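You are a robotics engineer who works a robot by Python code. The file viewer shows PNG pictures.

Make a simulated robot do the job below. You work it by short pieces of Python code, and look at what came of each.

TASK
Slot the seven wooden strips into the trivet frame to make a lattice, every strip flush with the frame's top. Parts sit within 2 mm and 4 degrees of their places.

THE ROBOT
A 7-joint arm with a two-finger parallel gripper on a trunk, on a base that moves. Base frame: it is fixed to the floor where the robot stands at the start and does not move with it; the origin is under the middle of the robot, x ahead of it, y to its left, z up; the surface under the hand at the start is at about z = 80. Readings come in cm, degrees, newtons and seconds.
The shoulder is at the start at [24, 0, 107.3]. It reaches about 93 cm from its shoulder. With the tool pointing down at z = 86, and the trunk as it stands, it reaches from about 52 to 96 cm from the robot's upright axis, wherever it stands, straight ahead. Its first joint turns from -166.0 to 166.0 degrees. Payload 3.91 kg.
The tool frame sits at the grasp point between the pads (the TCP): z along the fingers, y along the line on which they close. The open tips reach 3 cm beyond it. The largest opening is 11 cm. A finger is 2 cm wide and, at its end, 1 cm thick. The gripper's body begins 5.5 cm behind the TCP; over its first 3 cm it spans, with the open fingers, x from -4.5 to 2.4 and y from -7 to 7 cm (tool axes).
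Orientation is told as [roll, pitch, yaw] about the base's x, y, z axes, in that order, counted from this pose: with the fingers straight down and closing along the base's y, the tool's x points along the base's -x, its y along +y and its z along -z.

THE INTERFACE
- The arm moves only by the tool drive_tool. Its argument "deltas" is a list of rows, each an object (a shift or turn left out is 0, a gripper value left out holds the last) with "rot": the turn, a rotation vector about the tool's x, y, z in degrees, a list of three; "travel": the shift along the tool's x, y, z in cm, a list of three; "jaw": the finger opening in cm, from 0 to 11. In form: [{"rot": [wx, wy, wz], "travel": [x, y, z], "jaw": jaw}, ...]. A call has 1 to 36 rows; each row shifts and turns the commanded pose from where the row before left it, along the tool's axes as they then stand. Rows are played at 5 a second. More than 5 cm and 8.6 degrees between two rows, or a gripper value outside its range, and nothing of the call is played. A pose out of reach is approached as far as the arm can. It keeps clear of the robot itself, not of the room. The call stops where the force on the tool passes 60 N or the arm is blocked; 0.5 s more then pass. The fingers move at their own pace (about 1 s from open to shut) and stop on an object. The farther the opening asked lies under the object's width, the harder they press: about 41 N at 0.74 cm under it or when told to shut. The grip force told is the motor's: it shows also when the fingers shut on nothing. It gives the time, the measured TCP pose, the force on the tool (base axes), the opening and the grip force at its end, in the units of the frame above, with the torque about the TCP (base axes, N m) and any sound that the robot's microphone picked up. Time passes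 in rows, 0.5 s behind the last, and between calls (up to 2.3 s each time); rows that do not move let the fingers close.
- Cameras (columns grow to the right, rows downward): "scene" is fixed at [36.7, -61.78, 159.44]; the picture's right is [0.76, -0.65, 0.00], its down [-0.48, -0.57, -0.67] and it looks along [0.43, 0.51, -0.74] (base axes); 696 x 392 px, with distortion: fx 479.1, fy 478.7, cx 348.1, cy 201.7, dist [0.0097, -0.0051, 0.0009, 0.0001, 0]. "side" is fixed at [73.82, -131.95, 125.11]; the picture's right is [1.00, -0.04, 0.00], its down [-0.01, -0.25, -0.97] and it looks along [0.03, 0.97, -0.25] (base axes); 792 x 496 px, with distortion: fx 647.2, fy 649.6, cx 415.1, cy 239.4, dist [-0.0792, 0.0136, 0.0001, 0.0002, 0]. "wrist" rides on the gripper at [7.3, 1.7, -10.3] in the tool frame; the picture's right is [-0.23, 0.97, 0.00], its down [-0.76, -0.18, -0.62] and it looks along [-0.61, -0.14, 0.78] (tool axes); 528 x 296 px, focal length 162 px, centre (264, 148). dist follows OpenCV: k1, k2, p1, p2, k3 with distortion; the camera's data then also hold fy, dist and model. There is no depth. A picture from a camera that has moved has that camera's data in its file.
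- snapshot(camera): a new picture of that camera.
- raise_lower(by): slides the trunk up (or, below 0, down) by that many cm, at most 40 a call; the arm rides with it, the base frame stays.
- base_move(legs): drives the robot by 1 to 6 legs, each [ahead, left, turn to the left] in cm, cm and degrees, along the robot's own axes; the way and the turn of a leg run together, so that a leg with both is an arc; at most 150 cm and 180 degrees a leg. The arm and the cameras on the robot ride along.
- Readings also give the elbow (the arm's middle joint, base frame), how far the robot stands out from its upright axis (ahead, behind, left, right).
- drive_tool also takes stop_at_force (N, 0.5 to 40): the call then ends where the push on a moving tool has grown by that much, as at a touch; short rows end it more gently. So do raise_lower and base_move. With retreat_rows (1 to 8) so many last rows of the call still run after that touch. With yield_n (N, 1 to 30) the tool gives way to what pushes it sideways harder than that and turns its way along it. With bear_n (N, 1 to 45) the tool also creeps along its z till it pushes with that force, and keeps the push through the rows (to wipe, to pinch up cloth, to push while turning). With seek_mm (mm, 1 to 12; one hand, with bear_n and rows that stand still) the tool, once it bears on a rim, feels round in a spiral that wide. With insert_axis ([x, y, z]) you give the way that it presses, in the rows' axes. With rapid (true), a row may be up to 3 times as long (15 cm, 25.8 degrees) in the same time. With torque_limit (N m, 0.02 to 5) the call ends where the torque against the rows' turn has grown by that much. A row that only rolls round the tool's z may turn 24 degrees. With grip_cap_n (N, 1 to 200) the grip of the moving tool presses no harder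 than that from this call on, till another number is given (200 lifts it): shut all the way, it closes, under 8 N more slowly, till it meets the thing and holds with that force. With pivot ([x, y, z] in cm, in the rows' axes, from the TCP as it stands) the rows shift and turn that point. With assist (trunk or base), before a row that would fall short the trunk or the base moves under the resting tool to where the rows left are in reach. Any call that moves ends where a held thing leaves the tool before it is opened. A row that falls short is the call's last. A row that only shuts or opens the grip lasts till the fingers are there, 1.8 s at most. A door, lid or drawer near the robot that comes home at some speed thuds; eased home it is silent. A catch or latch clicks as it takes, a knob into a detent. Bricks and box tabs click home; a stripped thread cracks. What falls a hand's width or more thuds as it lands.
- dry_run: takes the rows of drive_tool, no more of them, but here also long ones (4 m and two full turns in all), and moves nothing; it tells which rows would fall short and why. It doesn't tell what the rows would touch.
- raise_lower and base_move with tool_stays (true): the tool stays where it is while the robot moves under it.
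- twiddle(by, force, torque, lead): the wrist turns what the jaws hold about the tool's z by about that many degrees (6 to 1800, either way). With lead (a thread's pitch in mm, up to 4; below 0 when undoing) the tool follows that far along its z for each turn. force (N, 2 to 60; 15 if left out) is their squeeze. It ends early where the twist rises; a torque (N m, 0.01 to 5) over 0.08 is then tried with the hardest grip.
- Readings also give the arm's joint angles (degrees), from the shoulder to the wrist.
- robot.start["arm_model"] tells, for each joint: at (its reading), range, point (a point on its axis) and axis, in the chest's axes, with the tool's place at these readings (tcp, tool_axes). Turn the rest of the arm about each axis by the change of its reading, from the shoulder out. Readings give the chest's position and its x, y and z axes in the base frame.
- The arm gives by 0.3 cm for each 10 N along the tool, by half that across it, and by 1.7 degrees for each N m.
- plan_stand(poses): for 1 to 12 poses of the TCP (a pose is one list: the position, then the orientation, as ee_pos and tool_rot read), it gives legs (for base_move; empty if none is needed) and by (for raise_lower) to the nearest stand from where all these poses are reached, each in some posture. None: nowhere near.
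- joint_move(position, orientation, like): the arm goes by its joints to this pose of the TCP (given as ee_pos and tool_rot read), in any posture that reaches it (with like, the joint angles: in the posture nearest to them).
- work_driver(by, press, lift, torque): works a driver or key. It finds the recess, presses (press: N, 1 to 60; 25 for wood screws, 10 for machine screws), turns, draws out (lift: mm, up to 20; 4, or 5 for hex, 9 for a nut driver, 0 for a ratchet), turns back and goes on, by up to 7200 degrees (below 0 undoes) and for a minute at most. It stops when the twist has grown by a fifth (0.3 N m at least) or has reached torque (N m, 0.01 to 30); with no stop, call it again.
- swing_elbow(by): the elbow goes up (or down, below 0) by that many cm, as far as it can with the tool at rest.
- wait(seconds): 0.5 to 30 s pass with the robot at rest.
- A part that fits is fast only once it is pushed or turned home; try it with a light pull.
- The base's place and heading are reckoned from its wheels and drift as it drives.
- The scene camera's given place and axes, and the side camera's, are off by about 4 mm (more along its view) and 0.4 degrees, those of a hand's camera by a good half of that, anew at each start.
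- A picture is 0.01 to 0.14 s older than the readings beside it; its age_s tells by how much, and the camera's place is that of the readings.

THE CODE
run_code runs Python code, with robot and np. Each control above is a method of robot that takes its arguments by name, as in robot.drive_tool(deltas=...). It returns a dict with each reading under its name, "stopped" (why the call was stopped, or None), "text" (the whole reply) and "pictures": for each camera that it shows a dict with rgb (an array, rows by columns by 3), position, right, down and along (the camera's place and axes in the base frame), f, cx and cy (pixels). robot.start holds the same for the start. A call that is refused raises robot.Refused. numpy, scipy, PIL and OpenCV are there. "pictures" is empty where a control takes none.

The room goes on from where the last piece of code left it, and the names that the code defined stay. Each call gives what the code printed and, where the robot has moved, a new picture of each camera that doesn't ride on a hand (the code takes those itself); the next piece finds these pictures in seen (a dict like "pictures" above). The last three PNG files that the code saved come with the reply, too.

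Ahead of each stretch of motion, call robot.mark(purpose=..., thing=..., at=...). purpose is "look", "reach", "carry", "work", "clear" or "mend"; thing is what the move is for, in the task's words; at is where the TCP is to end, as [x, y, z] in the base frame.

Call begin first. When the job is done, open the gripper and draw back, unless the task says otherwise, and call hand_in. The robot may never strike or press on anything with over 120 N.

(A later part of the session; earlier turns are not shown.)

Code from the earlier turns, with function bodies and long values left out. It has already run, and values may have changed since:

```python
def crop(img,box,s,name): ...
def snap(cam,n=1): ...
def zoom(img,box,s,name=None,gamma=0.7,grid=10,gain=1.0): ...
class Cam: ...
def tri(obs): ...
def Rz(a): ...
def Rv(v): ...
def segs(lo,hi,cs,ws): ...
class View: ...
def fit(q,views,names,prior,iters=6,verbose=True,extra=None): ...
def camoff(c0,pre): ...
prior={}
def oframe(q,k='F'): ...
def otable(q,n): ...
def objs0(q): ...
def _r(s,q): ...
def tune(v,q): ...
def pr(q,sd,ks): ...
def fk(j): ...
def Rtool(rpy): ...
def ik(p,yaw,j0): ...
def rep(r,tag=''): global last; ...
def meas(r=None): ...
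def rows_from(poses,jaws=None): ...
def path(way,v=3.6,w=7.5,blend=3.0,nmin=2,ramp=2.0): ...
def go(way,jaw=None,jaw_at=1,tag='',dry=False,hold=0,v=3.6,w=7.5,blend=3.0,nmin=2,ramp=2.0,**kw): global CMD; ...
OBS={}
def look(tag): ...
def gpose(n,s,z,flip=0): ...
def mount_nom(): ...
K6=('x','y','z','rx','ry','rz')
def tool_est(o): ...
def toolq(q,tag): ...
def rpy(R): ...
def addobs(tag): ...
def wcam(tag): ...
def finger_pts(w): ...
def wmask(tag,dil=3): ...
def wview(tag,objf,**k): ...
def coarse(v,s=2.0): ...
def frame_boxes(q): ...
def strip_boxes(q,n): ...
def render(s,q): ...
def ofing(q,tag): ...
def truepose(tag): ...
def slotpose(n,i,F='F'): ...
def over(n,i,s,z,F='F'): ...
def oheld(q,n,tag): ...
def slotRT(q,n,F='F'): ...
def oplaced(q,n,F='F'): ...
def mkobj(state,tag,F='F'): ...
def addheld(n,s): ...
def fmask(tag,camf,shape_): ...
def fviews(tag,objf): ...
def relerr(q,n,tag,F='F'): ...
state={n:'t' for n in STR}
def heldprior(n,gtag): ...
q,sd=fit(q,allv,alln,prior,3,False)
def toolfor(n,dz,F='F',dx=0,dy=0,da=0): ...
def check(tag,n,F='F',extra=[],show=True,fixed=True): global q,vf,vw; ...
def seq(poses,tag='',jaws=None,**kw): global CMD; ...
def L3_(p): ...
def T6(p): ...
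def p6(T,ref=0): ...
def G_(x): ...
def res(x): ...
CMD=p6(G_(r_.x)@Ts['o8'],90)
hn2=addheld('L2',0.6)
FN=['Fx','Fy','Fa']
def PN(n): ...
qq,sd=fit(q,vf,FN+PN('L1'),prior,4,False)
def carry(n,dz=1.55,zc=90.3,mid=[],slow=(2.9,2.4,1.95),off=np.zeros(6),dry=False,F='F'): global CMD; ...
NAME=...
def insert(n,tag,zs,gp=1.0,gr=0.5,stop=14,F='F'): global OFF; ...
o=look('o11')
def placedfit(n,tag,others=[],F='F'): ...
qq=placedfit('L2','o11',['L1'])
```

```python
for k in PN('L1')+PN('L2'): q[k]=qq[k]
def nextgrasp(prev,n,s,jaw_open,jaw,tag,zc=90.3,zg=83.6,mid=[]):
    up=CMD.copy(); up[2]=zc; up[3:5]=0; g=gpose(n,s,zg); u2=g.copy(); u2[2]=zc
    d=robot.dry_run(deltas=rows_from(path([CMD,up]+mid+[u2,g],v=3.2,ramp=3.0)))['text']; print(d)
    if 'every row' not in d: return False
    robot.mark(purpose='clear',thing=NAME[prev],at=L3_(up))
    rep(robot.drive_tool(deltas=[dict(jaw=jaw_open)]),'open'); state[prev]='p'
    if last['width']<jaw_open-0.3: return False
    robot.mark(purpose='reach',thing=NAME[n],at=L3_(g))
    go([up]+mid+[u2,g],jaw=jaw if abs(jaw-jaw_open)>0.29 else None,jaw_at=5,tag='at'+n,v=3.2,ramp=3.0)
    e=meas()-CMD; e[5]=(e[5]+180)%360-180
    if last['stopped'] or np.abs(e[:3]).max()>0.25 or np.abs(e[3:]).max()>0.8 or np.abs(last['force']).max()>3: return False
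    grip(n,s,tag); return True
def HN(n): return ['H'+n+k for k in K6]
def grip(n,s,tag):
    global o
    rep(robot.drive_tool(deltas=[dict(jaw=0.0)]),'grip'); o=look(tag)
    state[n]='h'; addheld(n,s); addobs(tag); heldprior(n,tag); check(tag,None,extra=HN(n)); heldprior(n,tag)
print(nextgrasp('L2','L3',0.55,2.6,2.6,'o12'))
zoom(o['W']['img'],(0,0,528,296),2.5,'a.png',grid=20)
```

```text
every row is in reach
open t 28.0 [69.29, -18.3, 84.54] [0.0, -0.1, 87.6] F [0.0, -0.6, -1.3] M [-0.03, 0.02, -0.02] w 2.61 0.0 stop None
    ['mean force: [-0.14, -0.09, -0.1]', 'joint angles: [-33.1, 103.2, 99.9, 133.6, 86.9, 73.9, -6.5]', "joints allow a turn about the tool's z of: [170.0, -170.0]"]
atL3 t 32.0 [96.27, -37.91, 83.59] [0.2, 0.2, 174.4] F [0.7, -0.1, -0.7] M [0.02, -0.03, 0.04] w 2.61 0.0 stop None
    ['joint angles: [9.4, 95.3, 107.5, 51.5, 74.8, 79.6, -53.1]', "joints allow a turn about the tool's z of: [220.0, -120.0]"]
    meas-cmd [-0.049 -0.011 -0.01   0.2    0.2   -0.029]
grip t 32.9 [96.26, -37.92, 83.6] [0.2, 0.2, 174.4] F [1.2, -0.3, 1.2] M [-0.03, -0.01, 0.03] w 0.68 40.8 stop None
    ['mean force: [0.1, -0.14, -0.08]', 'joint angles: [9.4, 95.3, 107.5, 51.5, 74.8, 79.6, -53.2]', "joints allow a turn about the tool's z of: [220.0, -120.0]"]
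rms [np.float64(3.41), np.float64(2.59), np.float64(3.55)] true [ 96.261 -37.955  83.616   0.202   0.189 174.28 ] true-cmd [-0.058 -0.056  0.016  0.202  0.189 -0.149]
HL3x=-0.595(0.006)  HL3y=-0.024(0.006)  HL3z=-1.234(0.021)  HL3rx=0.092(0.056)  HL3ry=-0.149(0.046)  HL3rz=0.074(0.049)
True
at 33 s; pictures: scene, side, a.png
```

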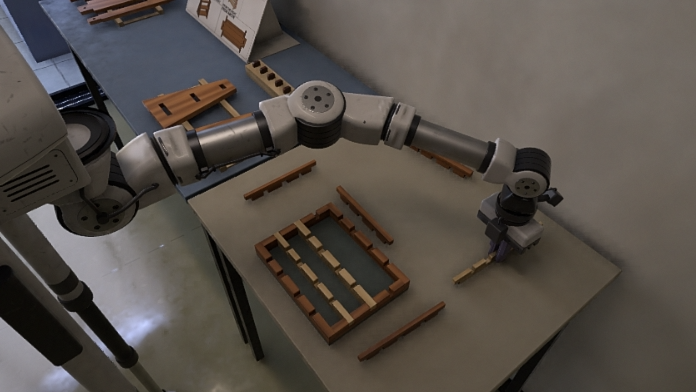

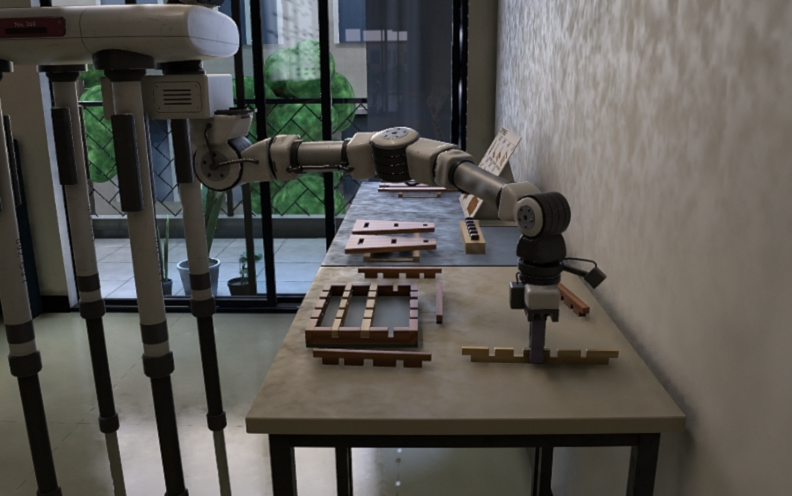

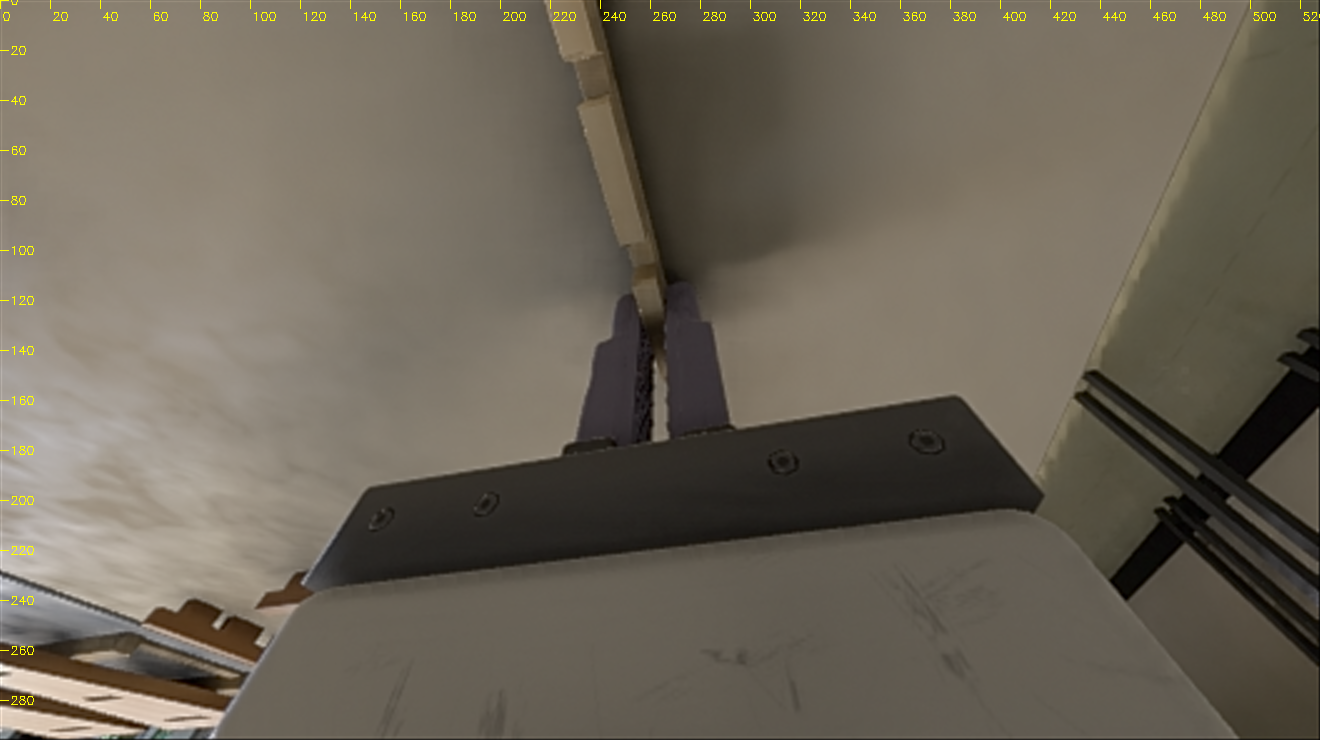

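```python
def framecheck(ns):
    qq,sd=fit(q,vf,FN+sum([PN(n) for n in ns],[]),prior,4,False); print('dF',[round(qq[k]-q[k],3) for k in FN])
    for m in ns: print('   ',m,np.array([qq[k] for k in PN(m)]))
    return max(abs(qq[k]-q[k]) for k in FN)<0.06
if framecheck(['L1','L2']):
    off=np.array([0.06,0,0,0,0,0]); carry('L3',off=off); o=look('o13'); check('o13','L3')
    qq,_=fit(q,[vw]+vf,['o13'+k for k in K6]+HN('L3'),prior,4,False); print(relerr(qq,'L3','o13')); pr(qq,{},HN('L3'))
    zoom(o['W']['img'],(0,0,528,296),2.5,'a.png',grid=20)
```

```text
dF [np.float64(-0.003), np.float64(0.003), np.float64(0.027)]
    L1 [ 0.002  0.037  0.037 -0.31  -0.148 -0.017]
    L2 [-0.019 -0.005  0.045 -0.522 -0.138  0.068]
21 every row is in reach
carryL3 t 37.5 [73.52, -18.55, 85.99] [-0.3, 0.2, 87.6] F [0.1, 0.4, -0.6] M [0.0, 0.0, 0.0] w 0.67 40.6 stop None
    ['joint angles: [-33.5, 103.8, 98.1, 127.1, 83.9, 75.1, 0.5]', "joints allow a turn about the tool's z of: [170.0, -170.0]"]
    meas-cmd [-0.179  0.137 -0.156 -0.208  0.051 -0.001]
rms [np.float64(2.91), np.float64(2.73), np.float64(3.86)] true [ 73.605 -18.678  86.103  -0.253   0.278  87.652] true-cmd [-0.094  0.009 -0.043 -0.161  0.129  0.051]
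ERR [ 0.005  0.03   1.508 -0.161  0.129  0.052]
[-0.01   0.055  1.568 -0.219  0.154  0.081]
HL3x=-0.609(0.000)  HL3y=0.002(0.000)  HL3z=-1.174(0.000)  HL3rx=0.031(0.000)  HL3ry=-0.111(0.000)  HL3rz=0.105(0.000)
at 37 s; pictures: scene, side, a.png
```

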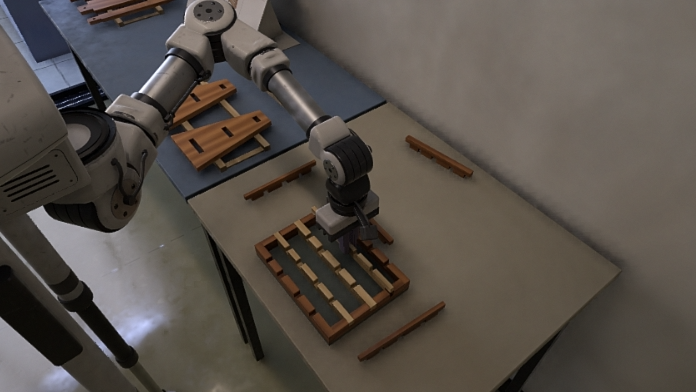

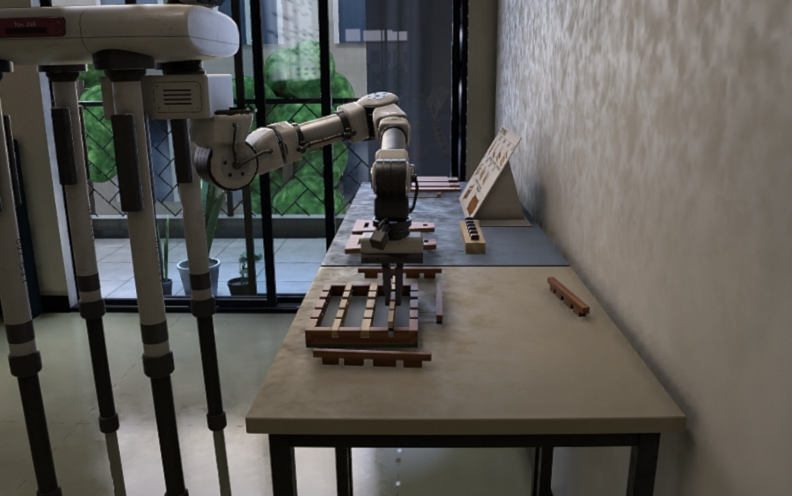

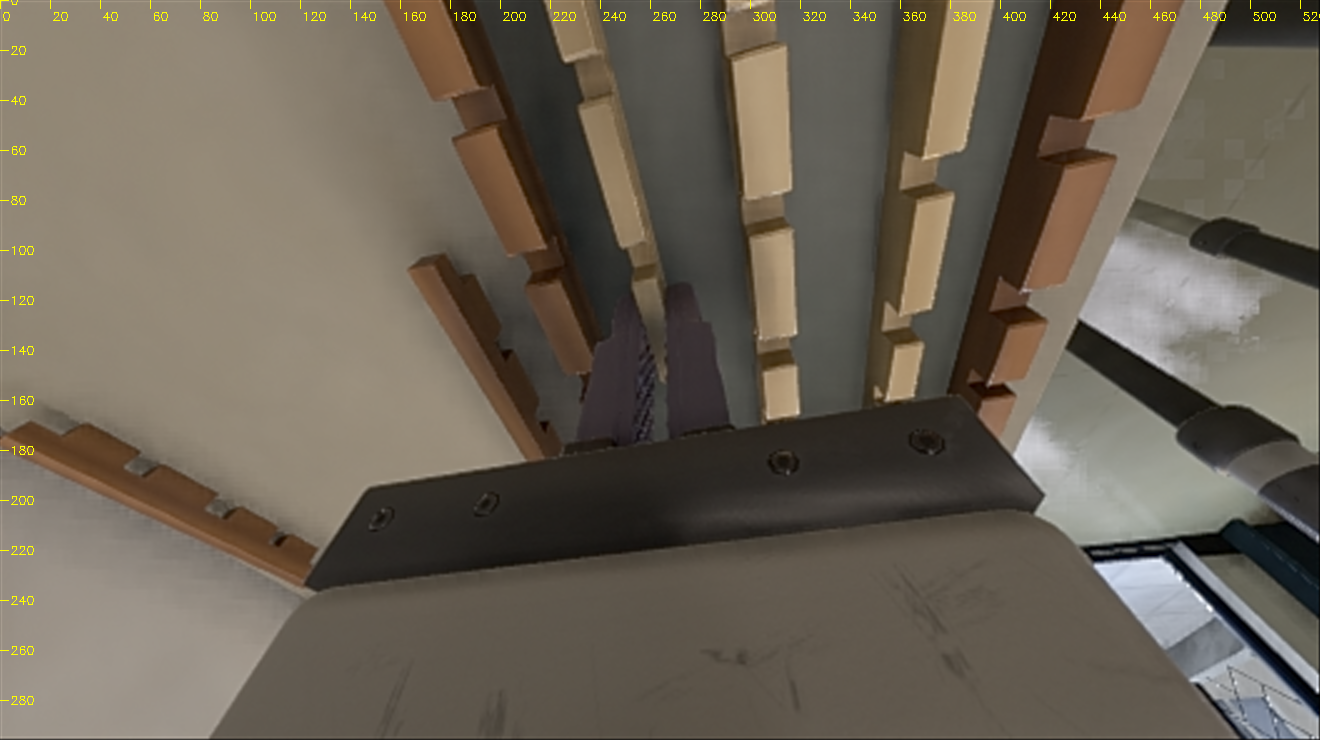

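```python
for k in HN('L3'): q[k]=(q[k]+qq[k])/2
insert('L3','o13',(1.42,1.2,0.95,0.65,0.35,0.05,-0.15,-0.28))
o=look('o14'); check('o14','L3'); qq=placedfit('L3','o14',['L1','L2'])
zoom(o['D']['img'],(290,250,460,375),6,'b.png'); zoom(o['S']['img'],(230,170,430,360),5,'c.png')
```

```text
OFF [ 0.094 -0.009 -0.    -0.    -0.064 -0.026]
insL3 t 39.3 [73.58, -18.72, 84.44] [-0.4, 0.1, 87.6] F [0.4, 0.9, 7.8] M [-0.09, 0.01, -0.04] w 0.67 41.1 stop None
    ['joint angles: [-32.8, 102.7, 100.4, 126.8, 86.0, 74.1, 0.0]', "joints allow a turn about the tool's z of: [170.0, -170.0]"]
    meas-cmd [-0.166 -0.029  0.153 -0.338  0.035  0.04 ]
rms [np.float64(2.9), np.float64(2.7), np.float64(3.83)] true [ 73.665 -18.693  84.557  -0.343   0.179  87.677] true-cmd [-0.082 -0.003  0.27  -0.281  0.113  0.118]
ERR [-0.012 -0.019 -0.009 -0.281  0.049  0.093]
['Wo14'] dF [np.float64(0.0), np.float64(0.0), np.float64(0.0)]
    L3 [-0.024 -0.021  0.003  0.007 -0.254  0.109]
    L1 [ 0.001  0.035 -0.005  0.111 -0.155 -0.075]
    L2 [-0.023 -0.02   0.033  0.226  0.16   0.128]
['So14', 'Do14'] dF [np.float64(-0.002), np.float64(0.007), np.float64(0.02)]
    L3 [-0.015 -0.022  0.009 -0.101  0.069  0.018]
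    L1 [-0.003  0.038  0.037 -0.3   -0.137 -0.011]
    L2 [-0.027 -0.007  0.042 -0.523 -0.096  0.078]
['Wo14', 'So14', 'Do14'] dF [np.float64(-0.001), np.float64(0.012), np.float64(-0.012)]
    L3 [-0.023 -0.021 -0.002 -0.055  0.104  0.044]
    L1 [-0.004  0.029  0.008  0.031 -0.07  -0.011]
    L2 [-0.022 -0.017  0.027  0.14  -0.046  0.086]
at 39 s; pictures: scene, side, b.png, c.png
```

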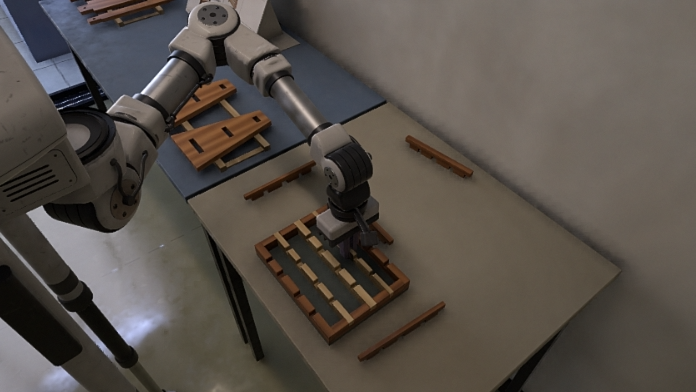

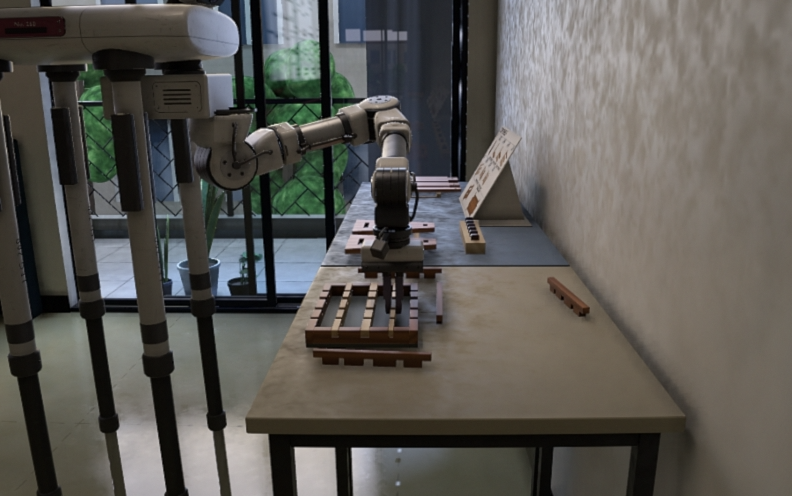

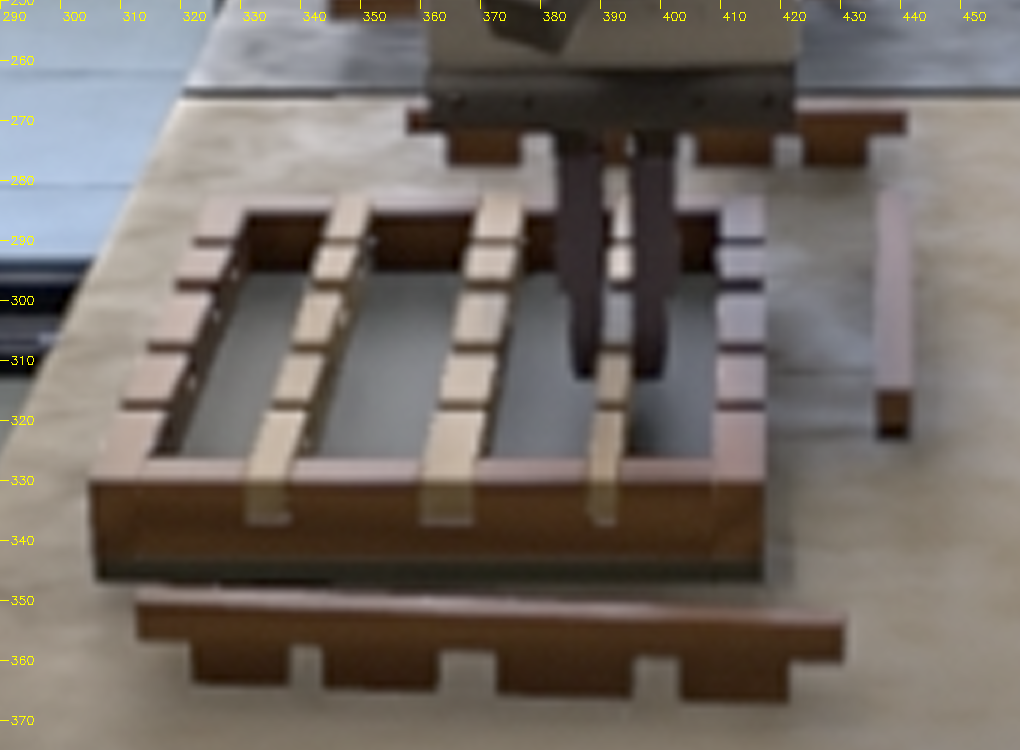

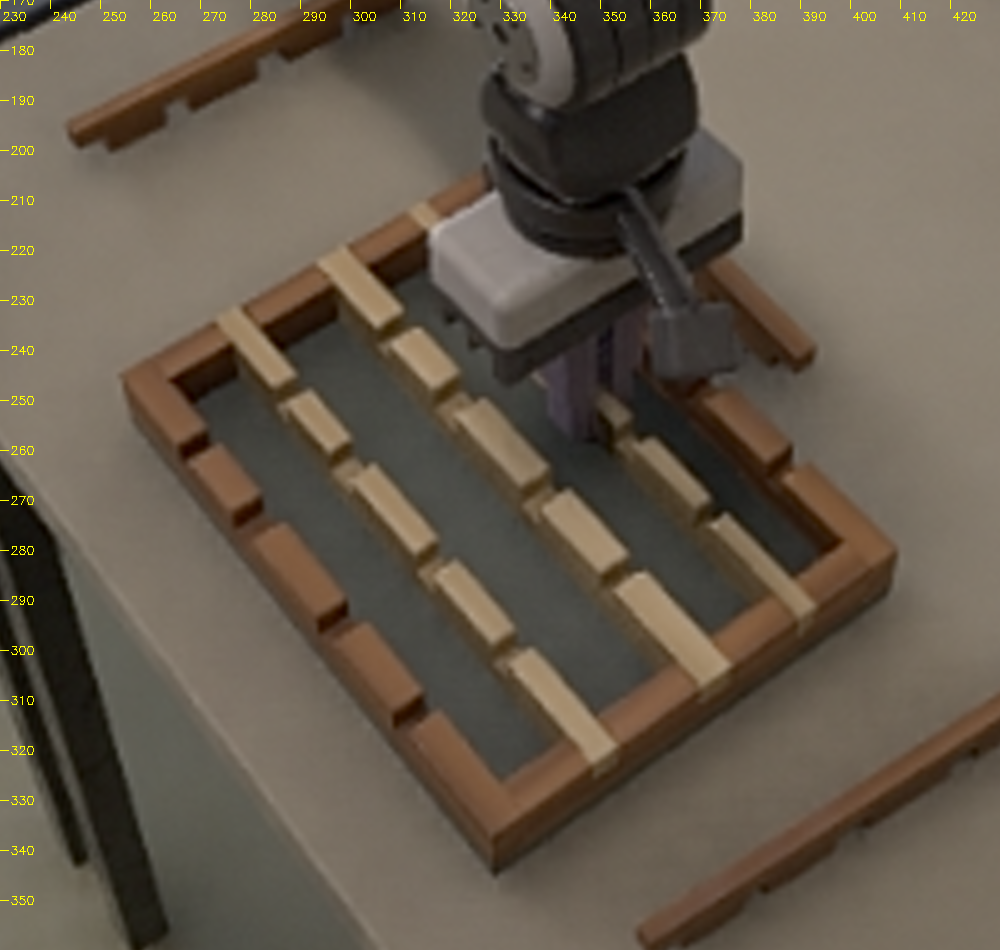

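```python
for k in PN('L1')+PN('L2')+PN('L3'): q[k]=qq[k]
print(nextgrasp('L3','D2',-1.55,2.4,2.4,'o15',zc=89.5))
zoom(o['W']['img'],(0,0,528,296),2.5,'a.png',grid=20)
framecheck(['L1','L2','L3'])
```

```text
every row is in reach
open t 40.5 [73.59, -18.72, 84.45] [-0.3, 0.1, 87.6] F [-0.4, 0.8, 0.0] M [0.01, 0.02, -0.01] w 2.41 0.1 stop None
    ['mean force: [0.2, -0.03, 0.39]', 'joint angles: [-32.8, 102.7, 100.3, 126.8, 85.9, 74.1, 0.0]', "joints allow a turn about the tool's z of: [170.0, -170.0]"]
atD2 t 42.8 [82.51, -14.66, 83.48] [0.1, 0.2, 85.7] F [0.2, -0.2, 0.9] M [-0.01, 0.02, -0.02] w 2.41 0.1 stop None
    ['joint angles: [-36.5, 100.1, 101.7, 114.0, 85.2, 75.2, 18.3]', "joints allow a turn about the tool's z of: [150.0, -190.0]"]
    meas-cmd [-0.029  0.01  -0.12   0.1    0.2    0.127]
grip t 43.8 [82.5, -14.66, 83.48] [0.1, 0.3, 85.7] F [0.1, -0.6, 0.0] M [-0.03, 0.01, -0.04] w 1.01 40.5 stop None
    ['mean force: [-0.36, 0.07, 0.11]', 'joint angles: [-36.5, 100.1, 101.7, 114.1, 85.2, 75.2, 18.3]', "joints allow a turn about the tool's z of: [150.0, -190.0]"]
rms [np.float64(3.3), np.float64(2.73), np.float64(3.92)] true [ 82.447 -14.679  83.549   0.061   0.319  85.747] true-cmd [-0.092 -0.009 -0.051  0.061  0.319  0.174]
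HD2x=1.537(0.009)  HD2y=0.008(0.012)  HD2z=-1.187(0.023)  HD2rx=-0.023(0.059)  HD2ry=-0.177(0.059)  HD2rz=-0.047(0.084)
True
dF [np.float64(-0.003), np.float64(0.005), np.float64(0.019)]
    L1 [-0.004  0.037  0.034 -0.311 -0.115 -0.018]
    L2 [-0.023 -0.007  0.044 -0.483 -0.101  0.074]
    L3 [-0.006 -0.016  0.028 -0.981 -0.07   0.069]
at 44 s; pictures: scene, side, a.png
```

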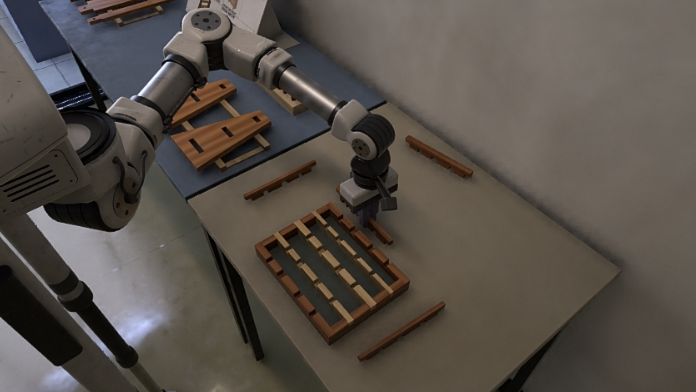

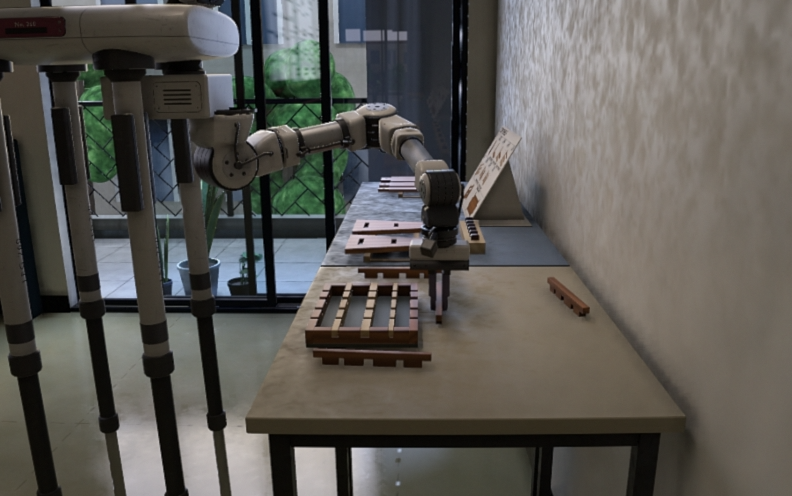

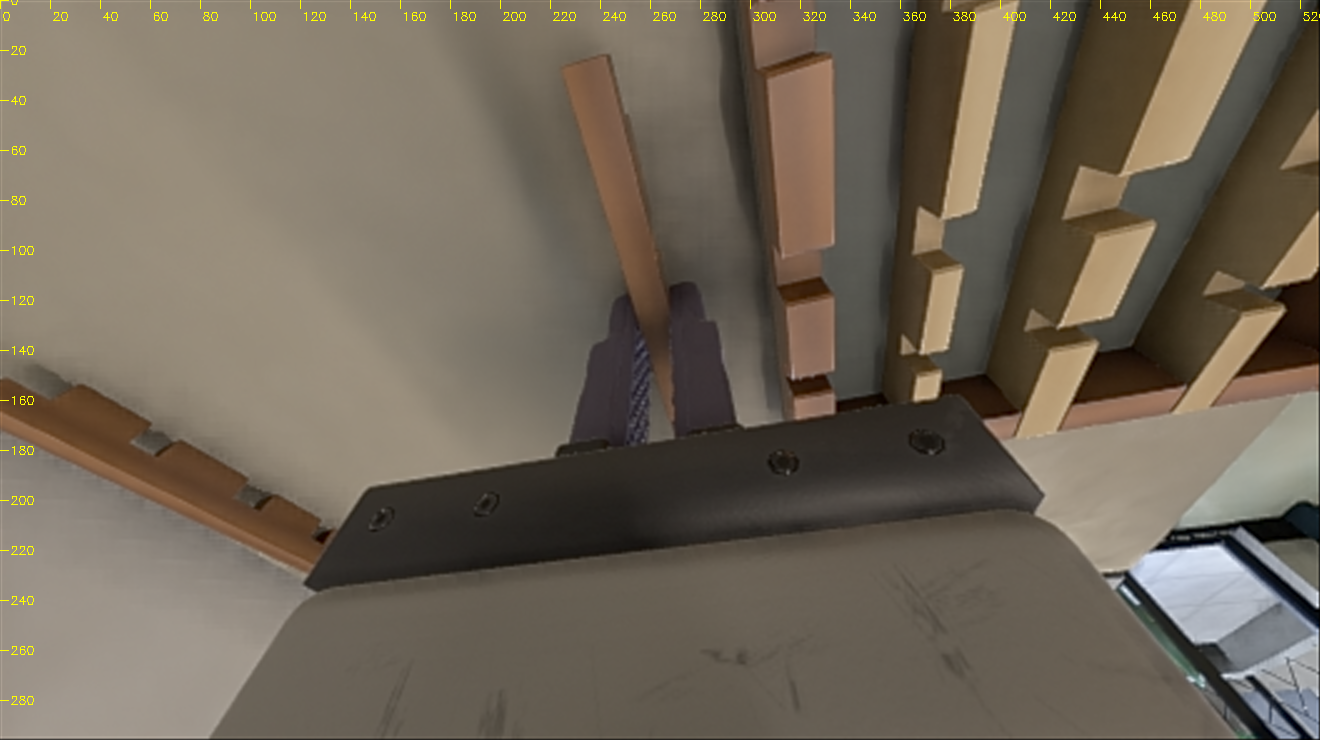

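```python
carry('D2',dz=2.7,zc=89.8,slow=(3.1,),off=np.array([0.08,0,0.03,0,0,0])); o=look('o16'); check('o16','D2')
qq,_=fit(q,[vw]+vf,['o16'+k for k in K6]+HN('D2'),prior,4,False); print(relerr(qq,'D2','o16')); pr(qq,{},HN('D2'))
zoom(o['W']['img'],(0,0,528,296),2.5,'a.png',grid=20); zoom(o['D']['img'],(290,250,460,375),6,'b.png'); vw.show('c.png',2,box=(0,0,528,200))
```

```text
18 every row is in reach
carryD2 t 47.7 [67.09, -21.3, 87.29] [-0.2, 0.3, -2.1] F [0.2, -0.6, -0.4] M [0.01, -0.02, 0.03] w 1.0 41.4 stop None
    ['joint angles: [-29.2, 100.1, 93.4, 134.2, 84.8, 80.3, 77.7]', "joints allow a turn about the tool's z of: [90.0, -250.0]"]
    meas-cmd [-0.119 -0.093  0.005 -0.223  0.123  0.178]
rms [np.float64(3.08), np.float64(2.47), np.float64(3.69)] true [ 67.103 -21.175  87.288  -0.261   0.28   -2.079] true-cmd [-0.106  0.032  0.003 -0.284  0.103  0.199]
ERR [-0.029  0.03   2.73  -0.284  0.103  0.2  ]
[ 0.013  0.022  2.749 -0.148  0.109  0.171]
HD2x=1.577(0.000)  HD2y=0.005(0.000)  HD2z=-1.160(0.000)  HD2rx=0.084(0.000)  HD2ry=-0.207(0.000)  HD2rz=-0.079(0.000)
at 48 s; pictures: scene, side, a.png, b.png, c.png
```

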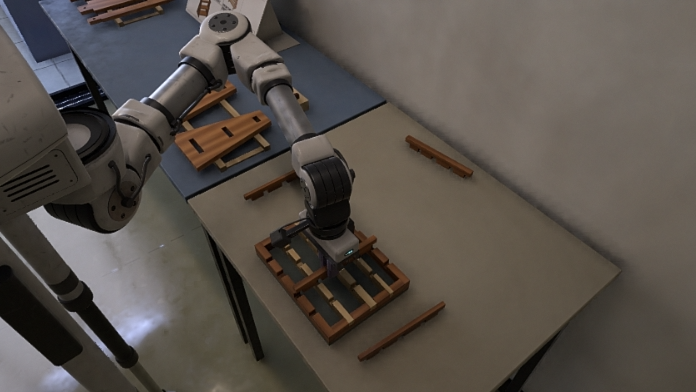

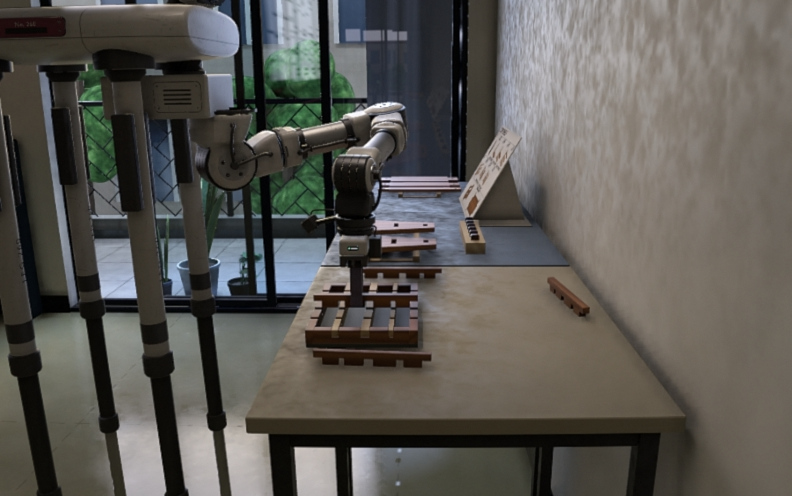

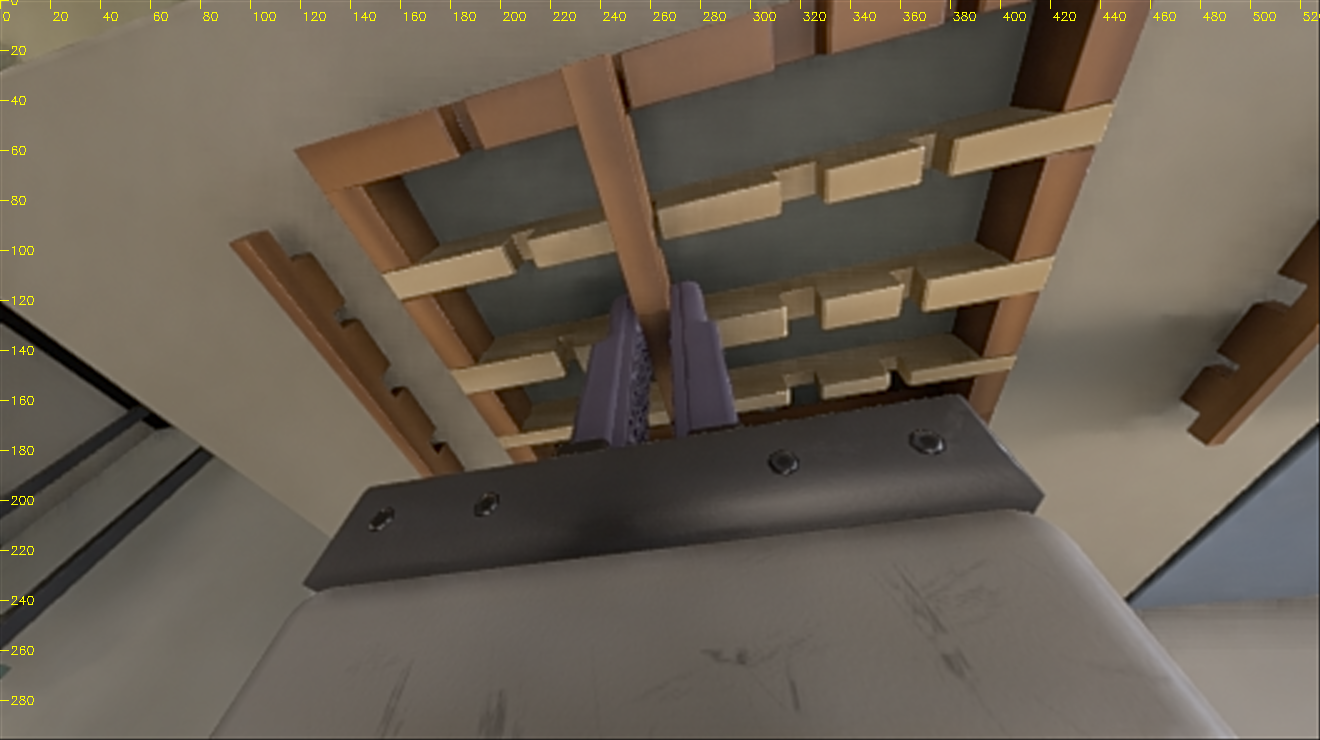

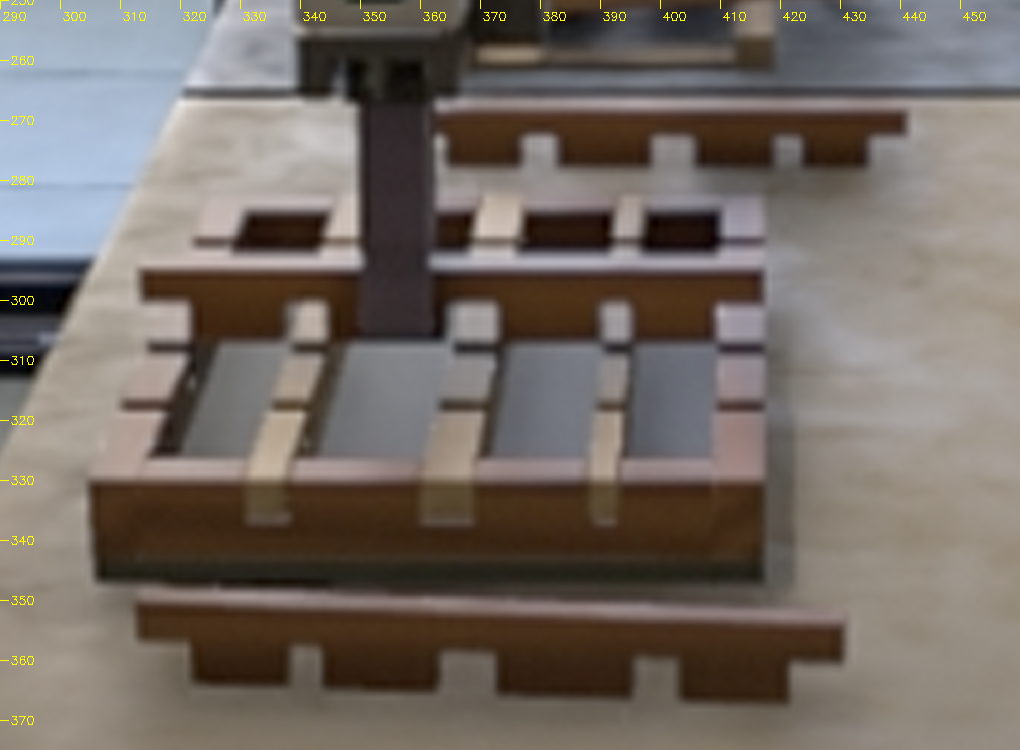

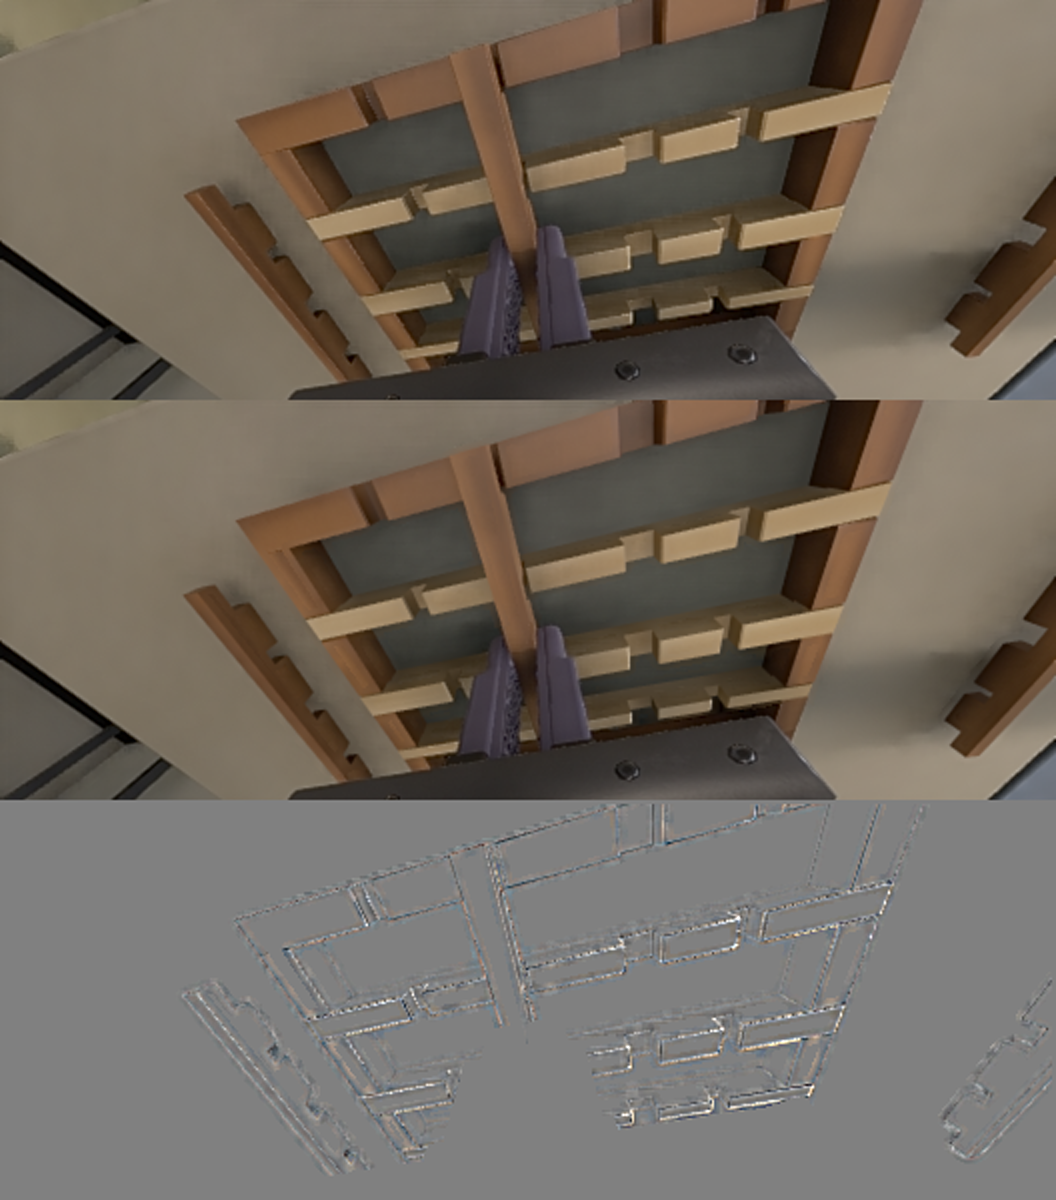

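```python
q=qq
insert('D2','o16',(2.45,2.1,1.75,1.42),gr=0.8,stop=8)
o=look('o17'); check('o17','D2')
qq,_=fit(q,[vw]+vf,['o17'+k for k in K6]+HN('D2'),prior,4,False); print(relerr(qq,'D2','o17')); pr(qq,{},HN('D2'))
```

```text
OFF [ 0.103 -0.026 -0.    -0.    -0.112 -0.162]
insD2 t 48.8 [67.05, -21.08, 85.88] [0.1, 0.0, -2.5] F [0.0, -0.9, -0.3] M [-0.02, -0.01, -0.03] w 1.0 40.9 stop None
    ['joint angles: [-28.5, 99.5, 95.5, 134.2, 86.9, 79.7, 77.5]', "joints allow a turn about the tool's z of: [90.0, -250.0]"]
    meas-cmd [-0.143  0.147 -0.069  0.184 -0.095 -0.092]
rms [np.float64(2.99), np.float64(2.51), np.float64(3.83)] true [ 67.08  -21.202  85.998   0.143  -0.051  -2.583] true-cmd [-0.113  0.025  0.049  0.227 -0.147 -0.175]
ERR [-0.005 -0.006  1.476  0.227 -0.259 -0.337]
[-0.021 -0.014  1.477  0.196 -0.383 -0.338]
HD2x=1.561(0.000)  HD2y=-0.002(0.000)  HD2z=-1.159(0.000)  HD2rx=0.051(0.000)  HD2ry=-0.340(0.000)  HD2rz=-0.081(0.000)
at 49 s; pictures: scene, side
```

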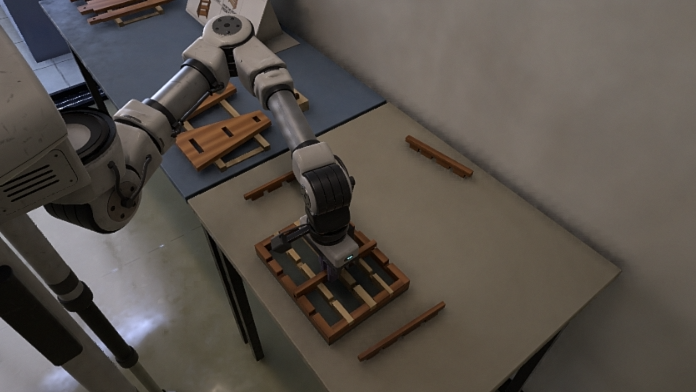

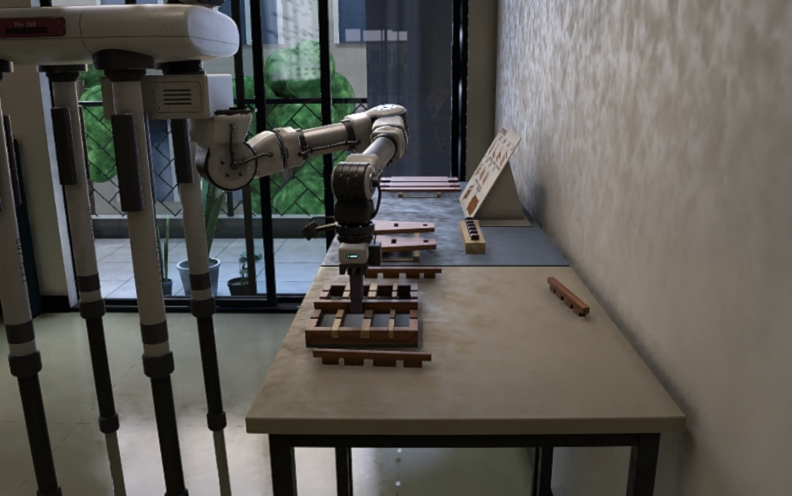

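```python
insert('D2','o17',(1.3,1.1,0.9,0.65,0.35,0.05,-0.15,-0.3),gr=0.25,stop=22)
o=look('o18'); check('o18','D2')
qq,_=fit(q,[vw]+vf,['o18'+k for k in K6]+HN('D2'),{**prior,'HD2ry':(0,1.)},4,False); print(relerr(qq,'D2','o18')); pr(qq,{},HN('D2'))
zoom(o['W']['img'],(0,0,528,296),2.5,'a.png',grid=20);zoom(o['D']['img'],(290,250,460,375),6,'b.png'); zoom(o['S']['img'],(230,170,430,360),5,'c.png')
```

```text
OFF [ 0.113 -0.025 -0.    -0.     0.037  0.044]
insD2 t 50.6 [66.89, -21.16, 84.52] [-0.2, 0.1, -2.2] F [-0.6, 0.8, 8.1] M [0.08, -0.04, -0.02] w 1.0 40.5 stop None
    ['joint angles: [-28.3, 98.3, 97.7, 134.1, 89.2, 78.5, 77.0]', "joints allow a turn about the tool's z of: [90.0, -250.0]"]
    meas-cmd [-0.313  0.066  0.291 -0.116 -0.144  0.002]
rms [np.float64(3.13), np.float64(2.58), np.float64(4.1)] true [ 67.089 -21.208  84.538  -0.287   0.084  -2.156] true-cmd [-0.114  0.017  0.309 -0.203 -0.16   0.047]
ERR [ 0.002 -0.009  0.012 -0.203 -0.124  0.091]
[-0.029 -0.015  0.011 -0.273 -0.07   0.124]
HD2x=1.546(0.000)  HD2y=0.003(0.000)  HD2z=-1.161(0.000)  HD2rx=0.005(0.000)  HD2ry=-0.159(0.000)  HD2rz=-0.050(0.000)
at 51 s; pictures: scene, side, a.png, b.png, c.png
```

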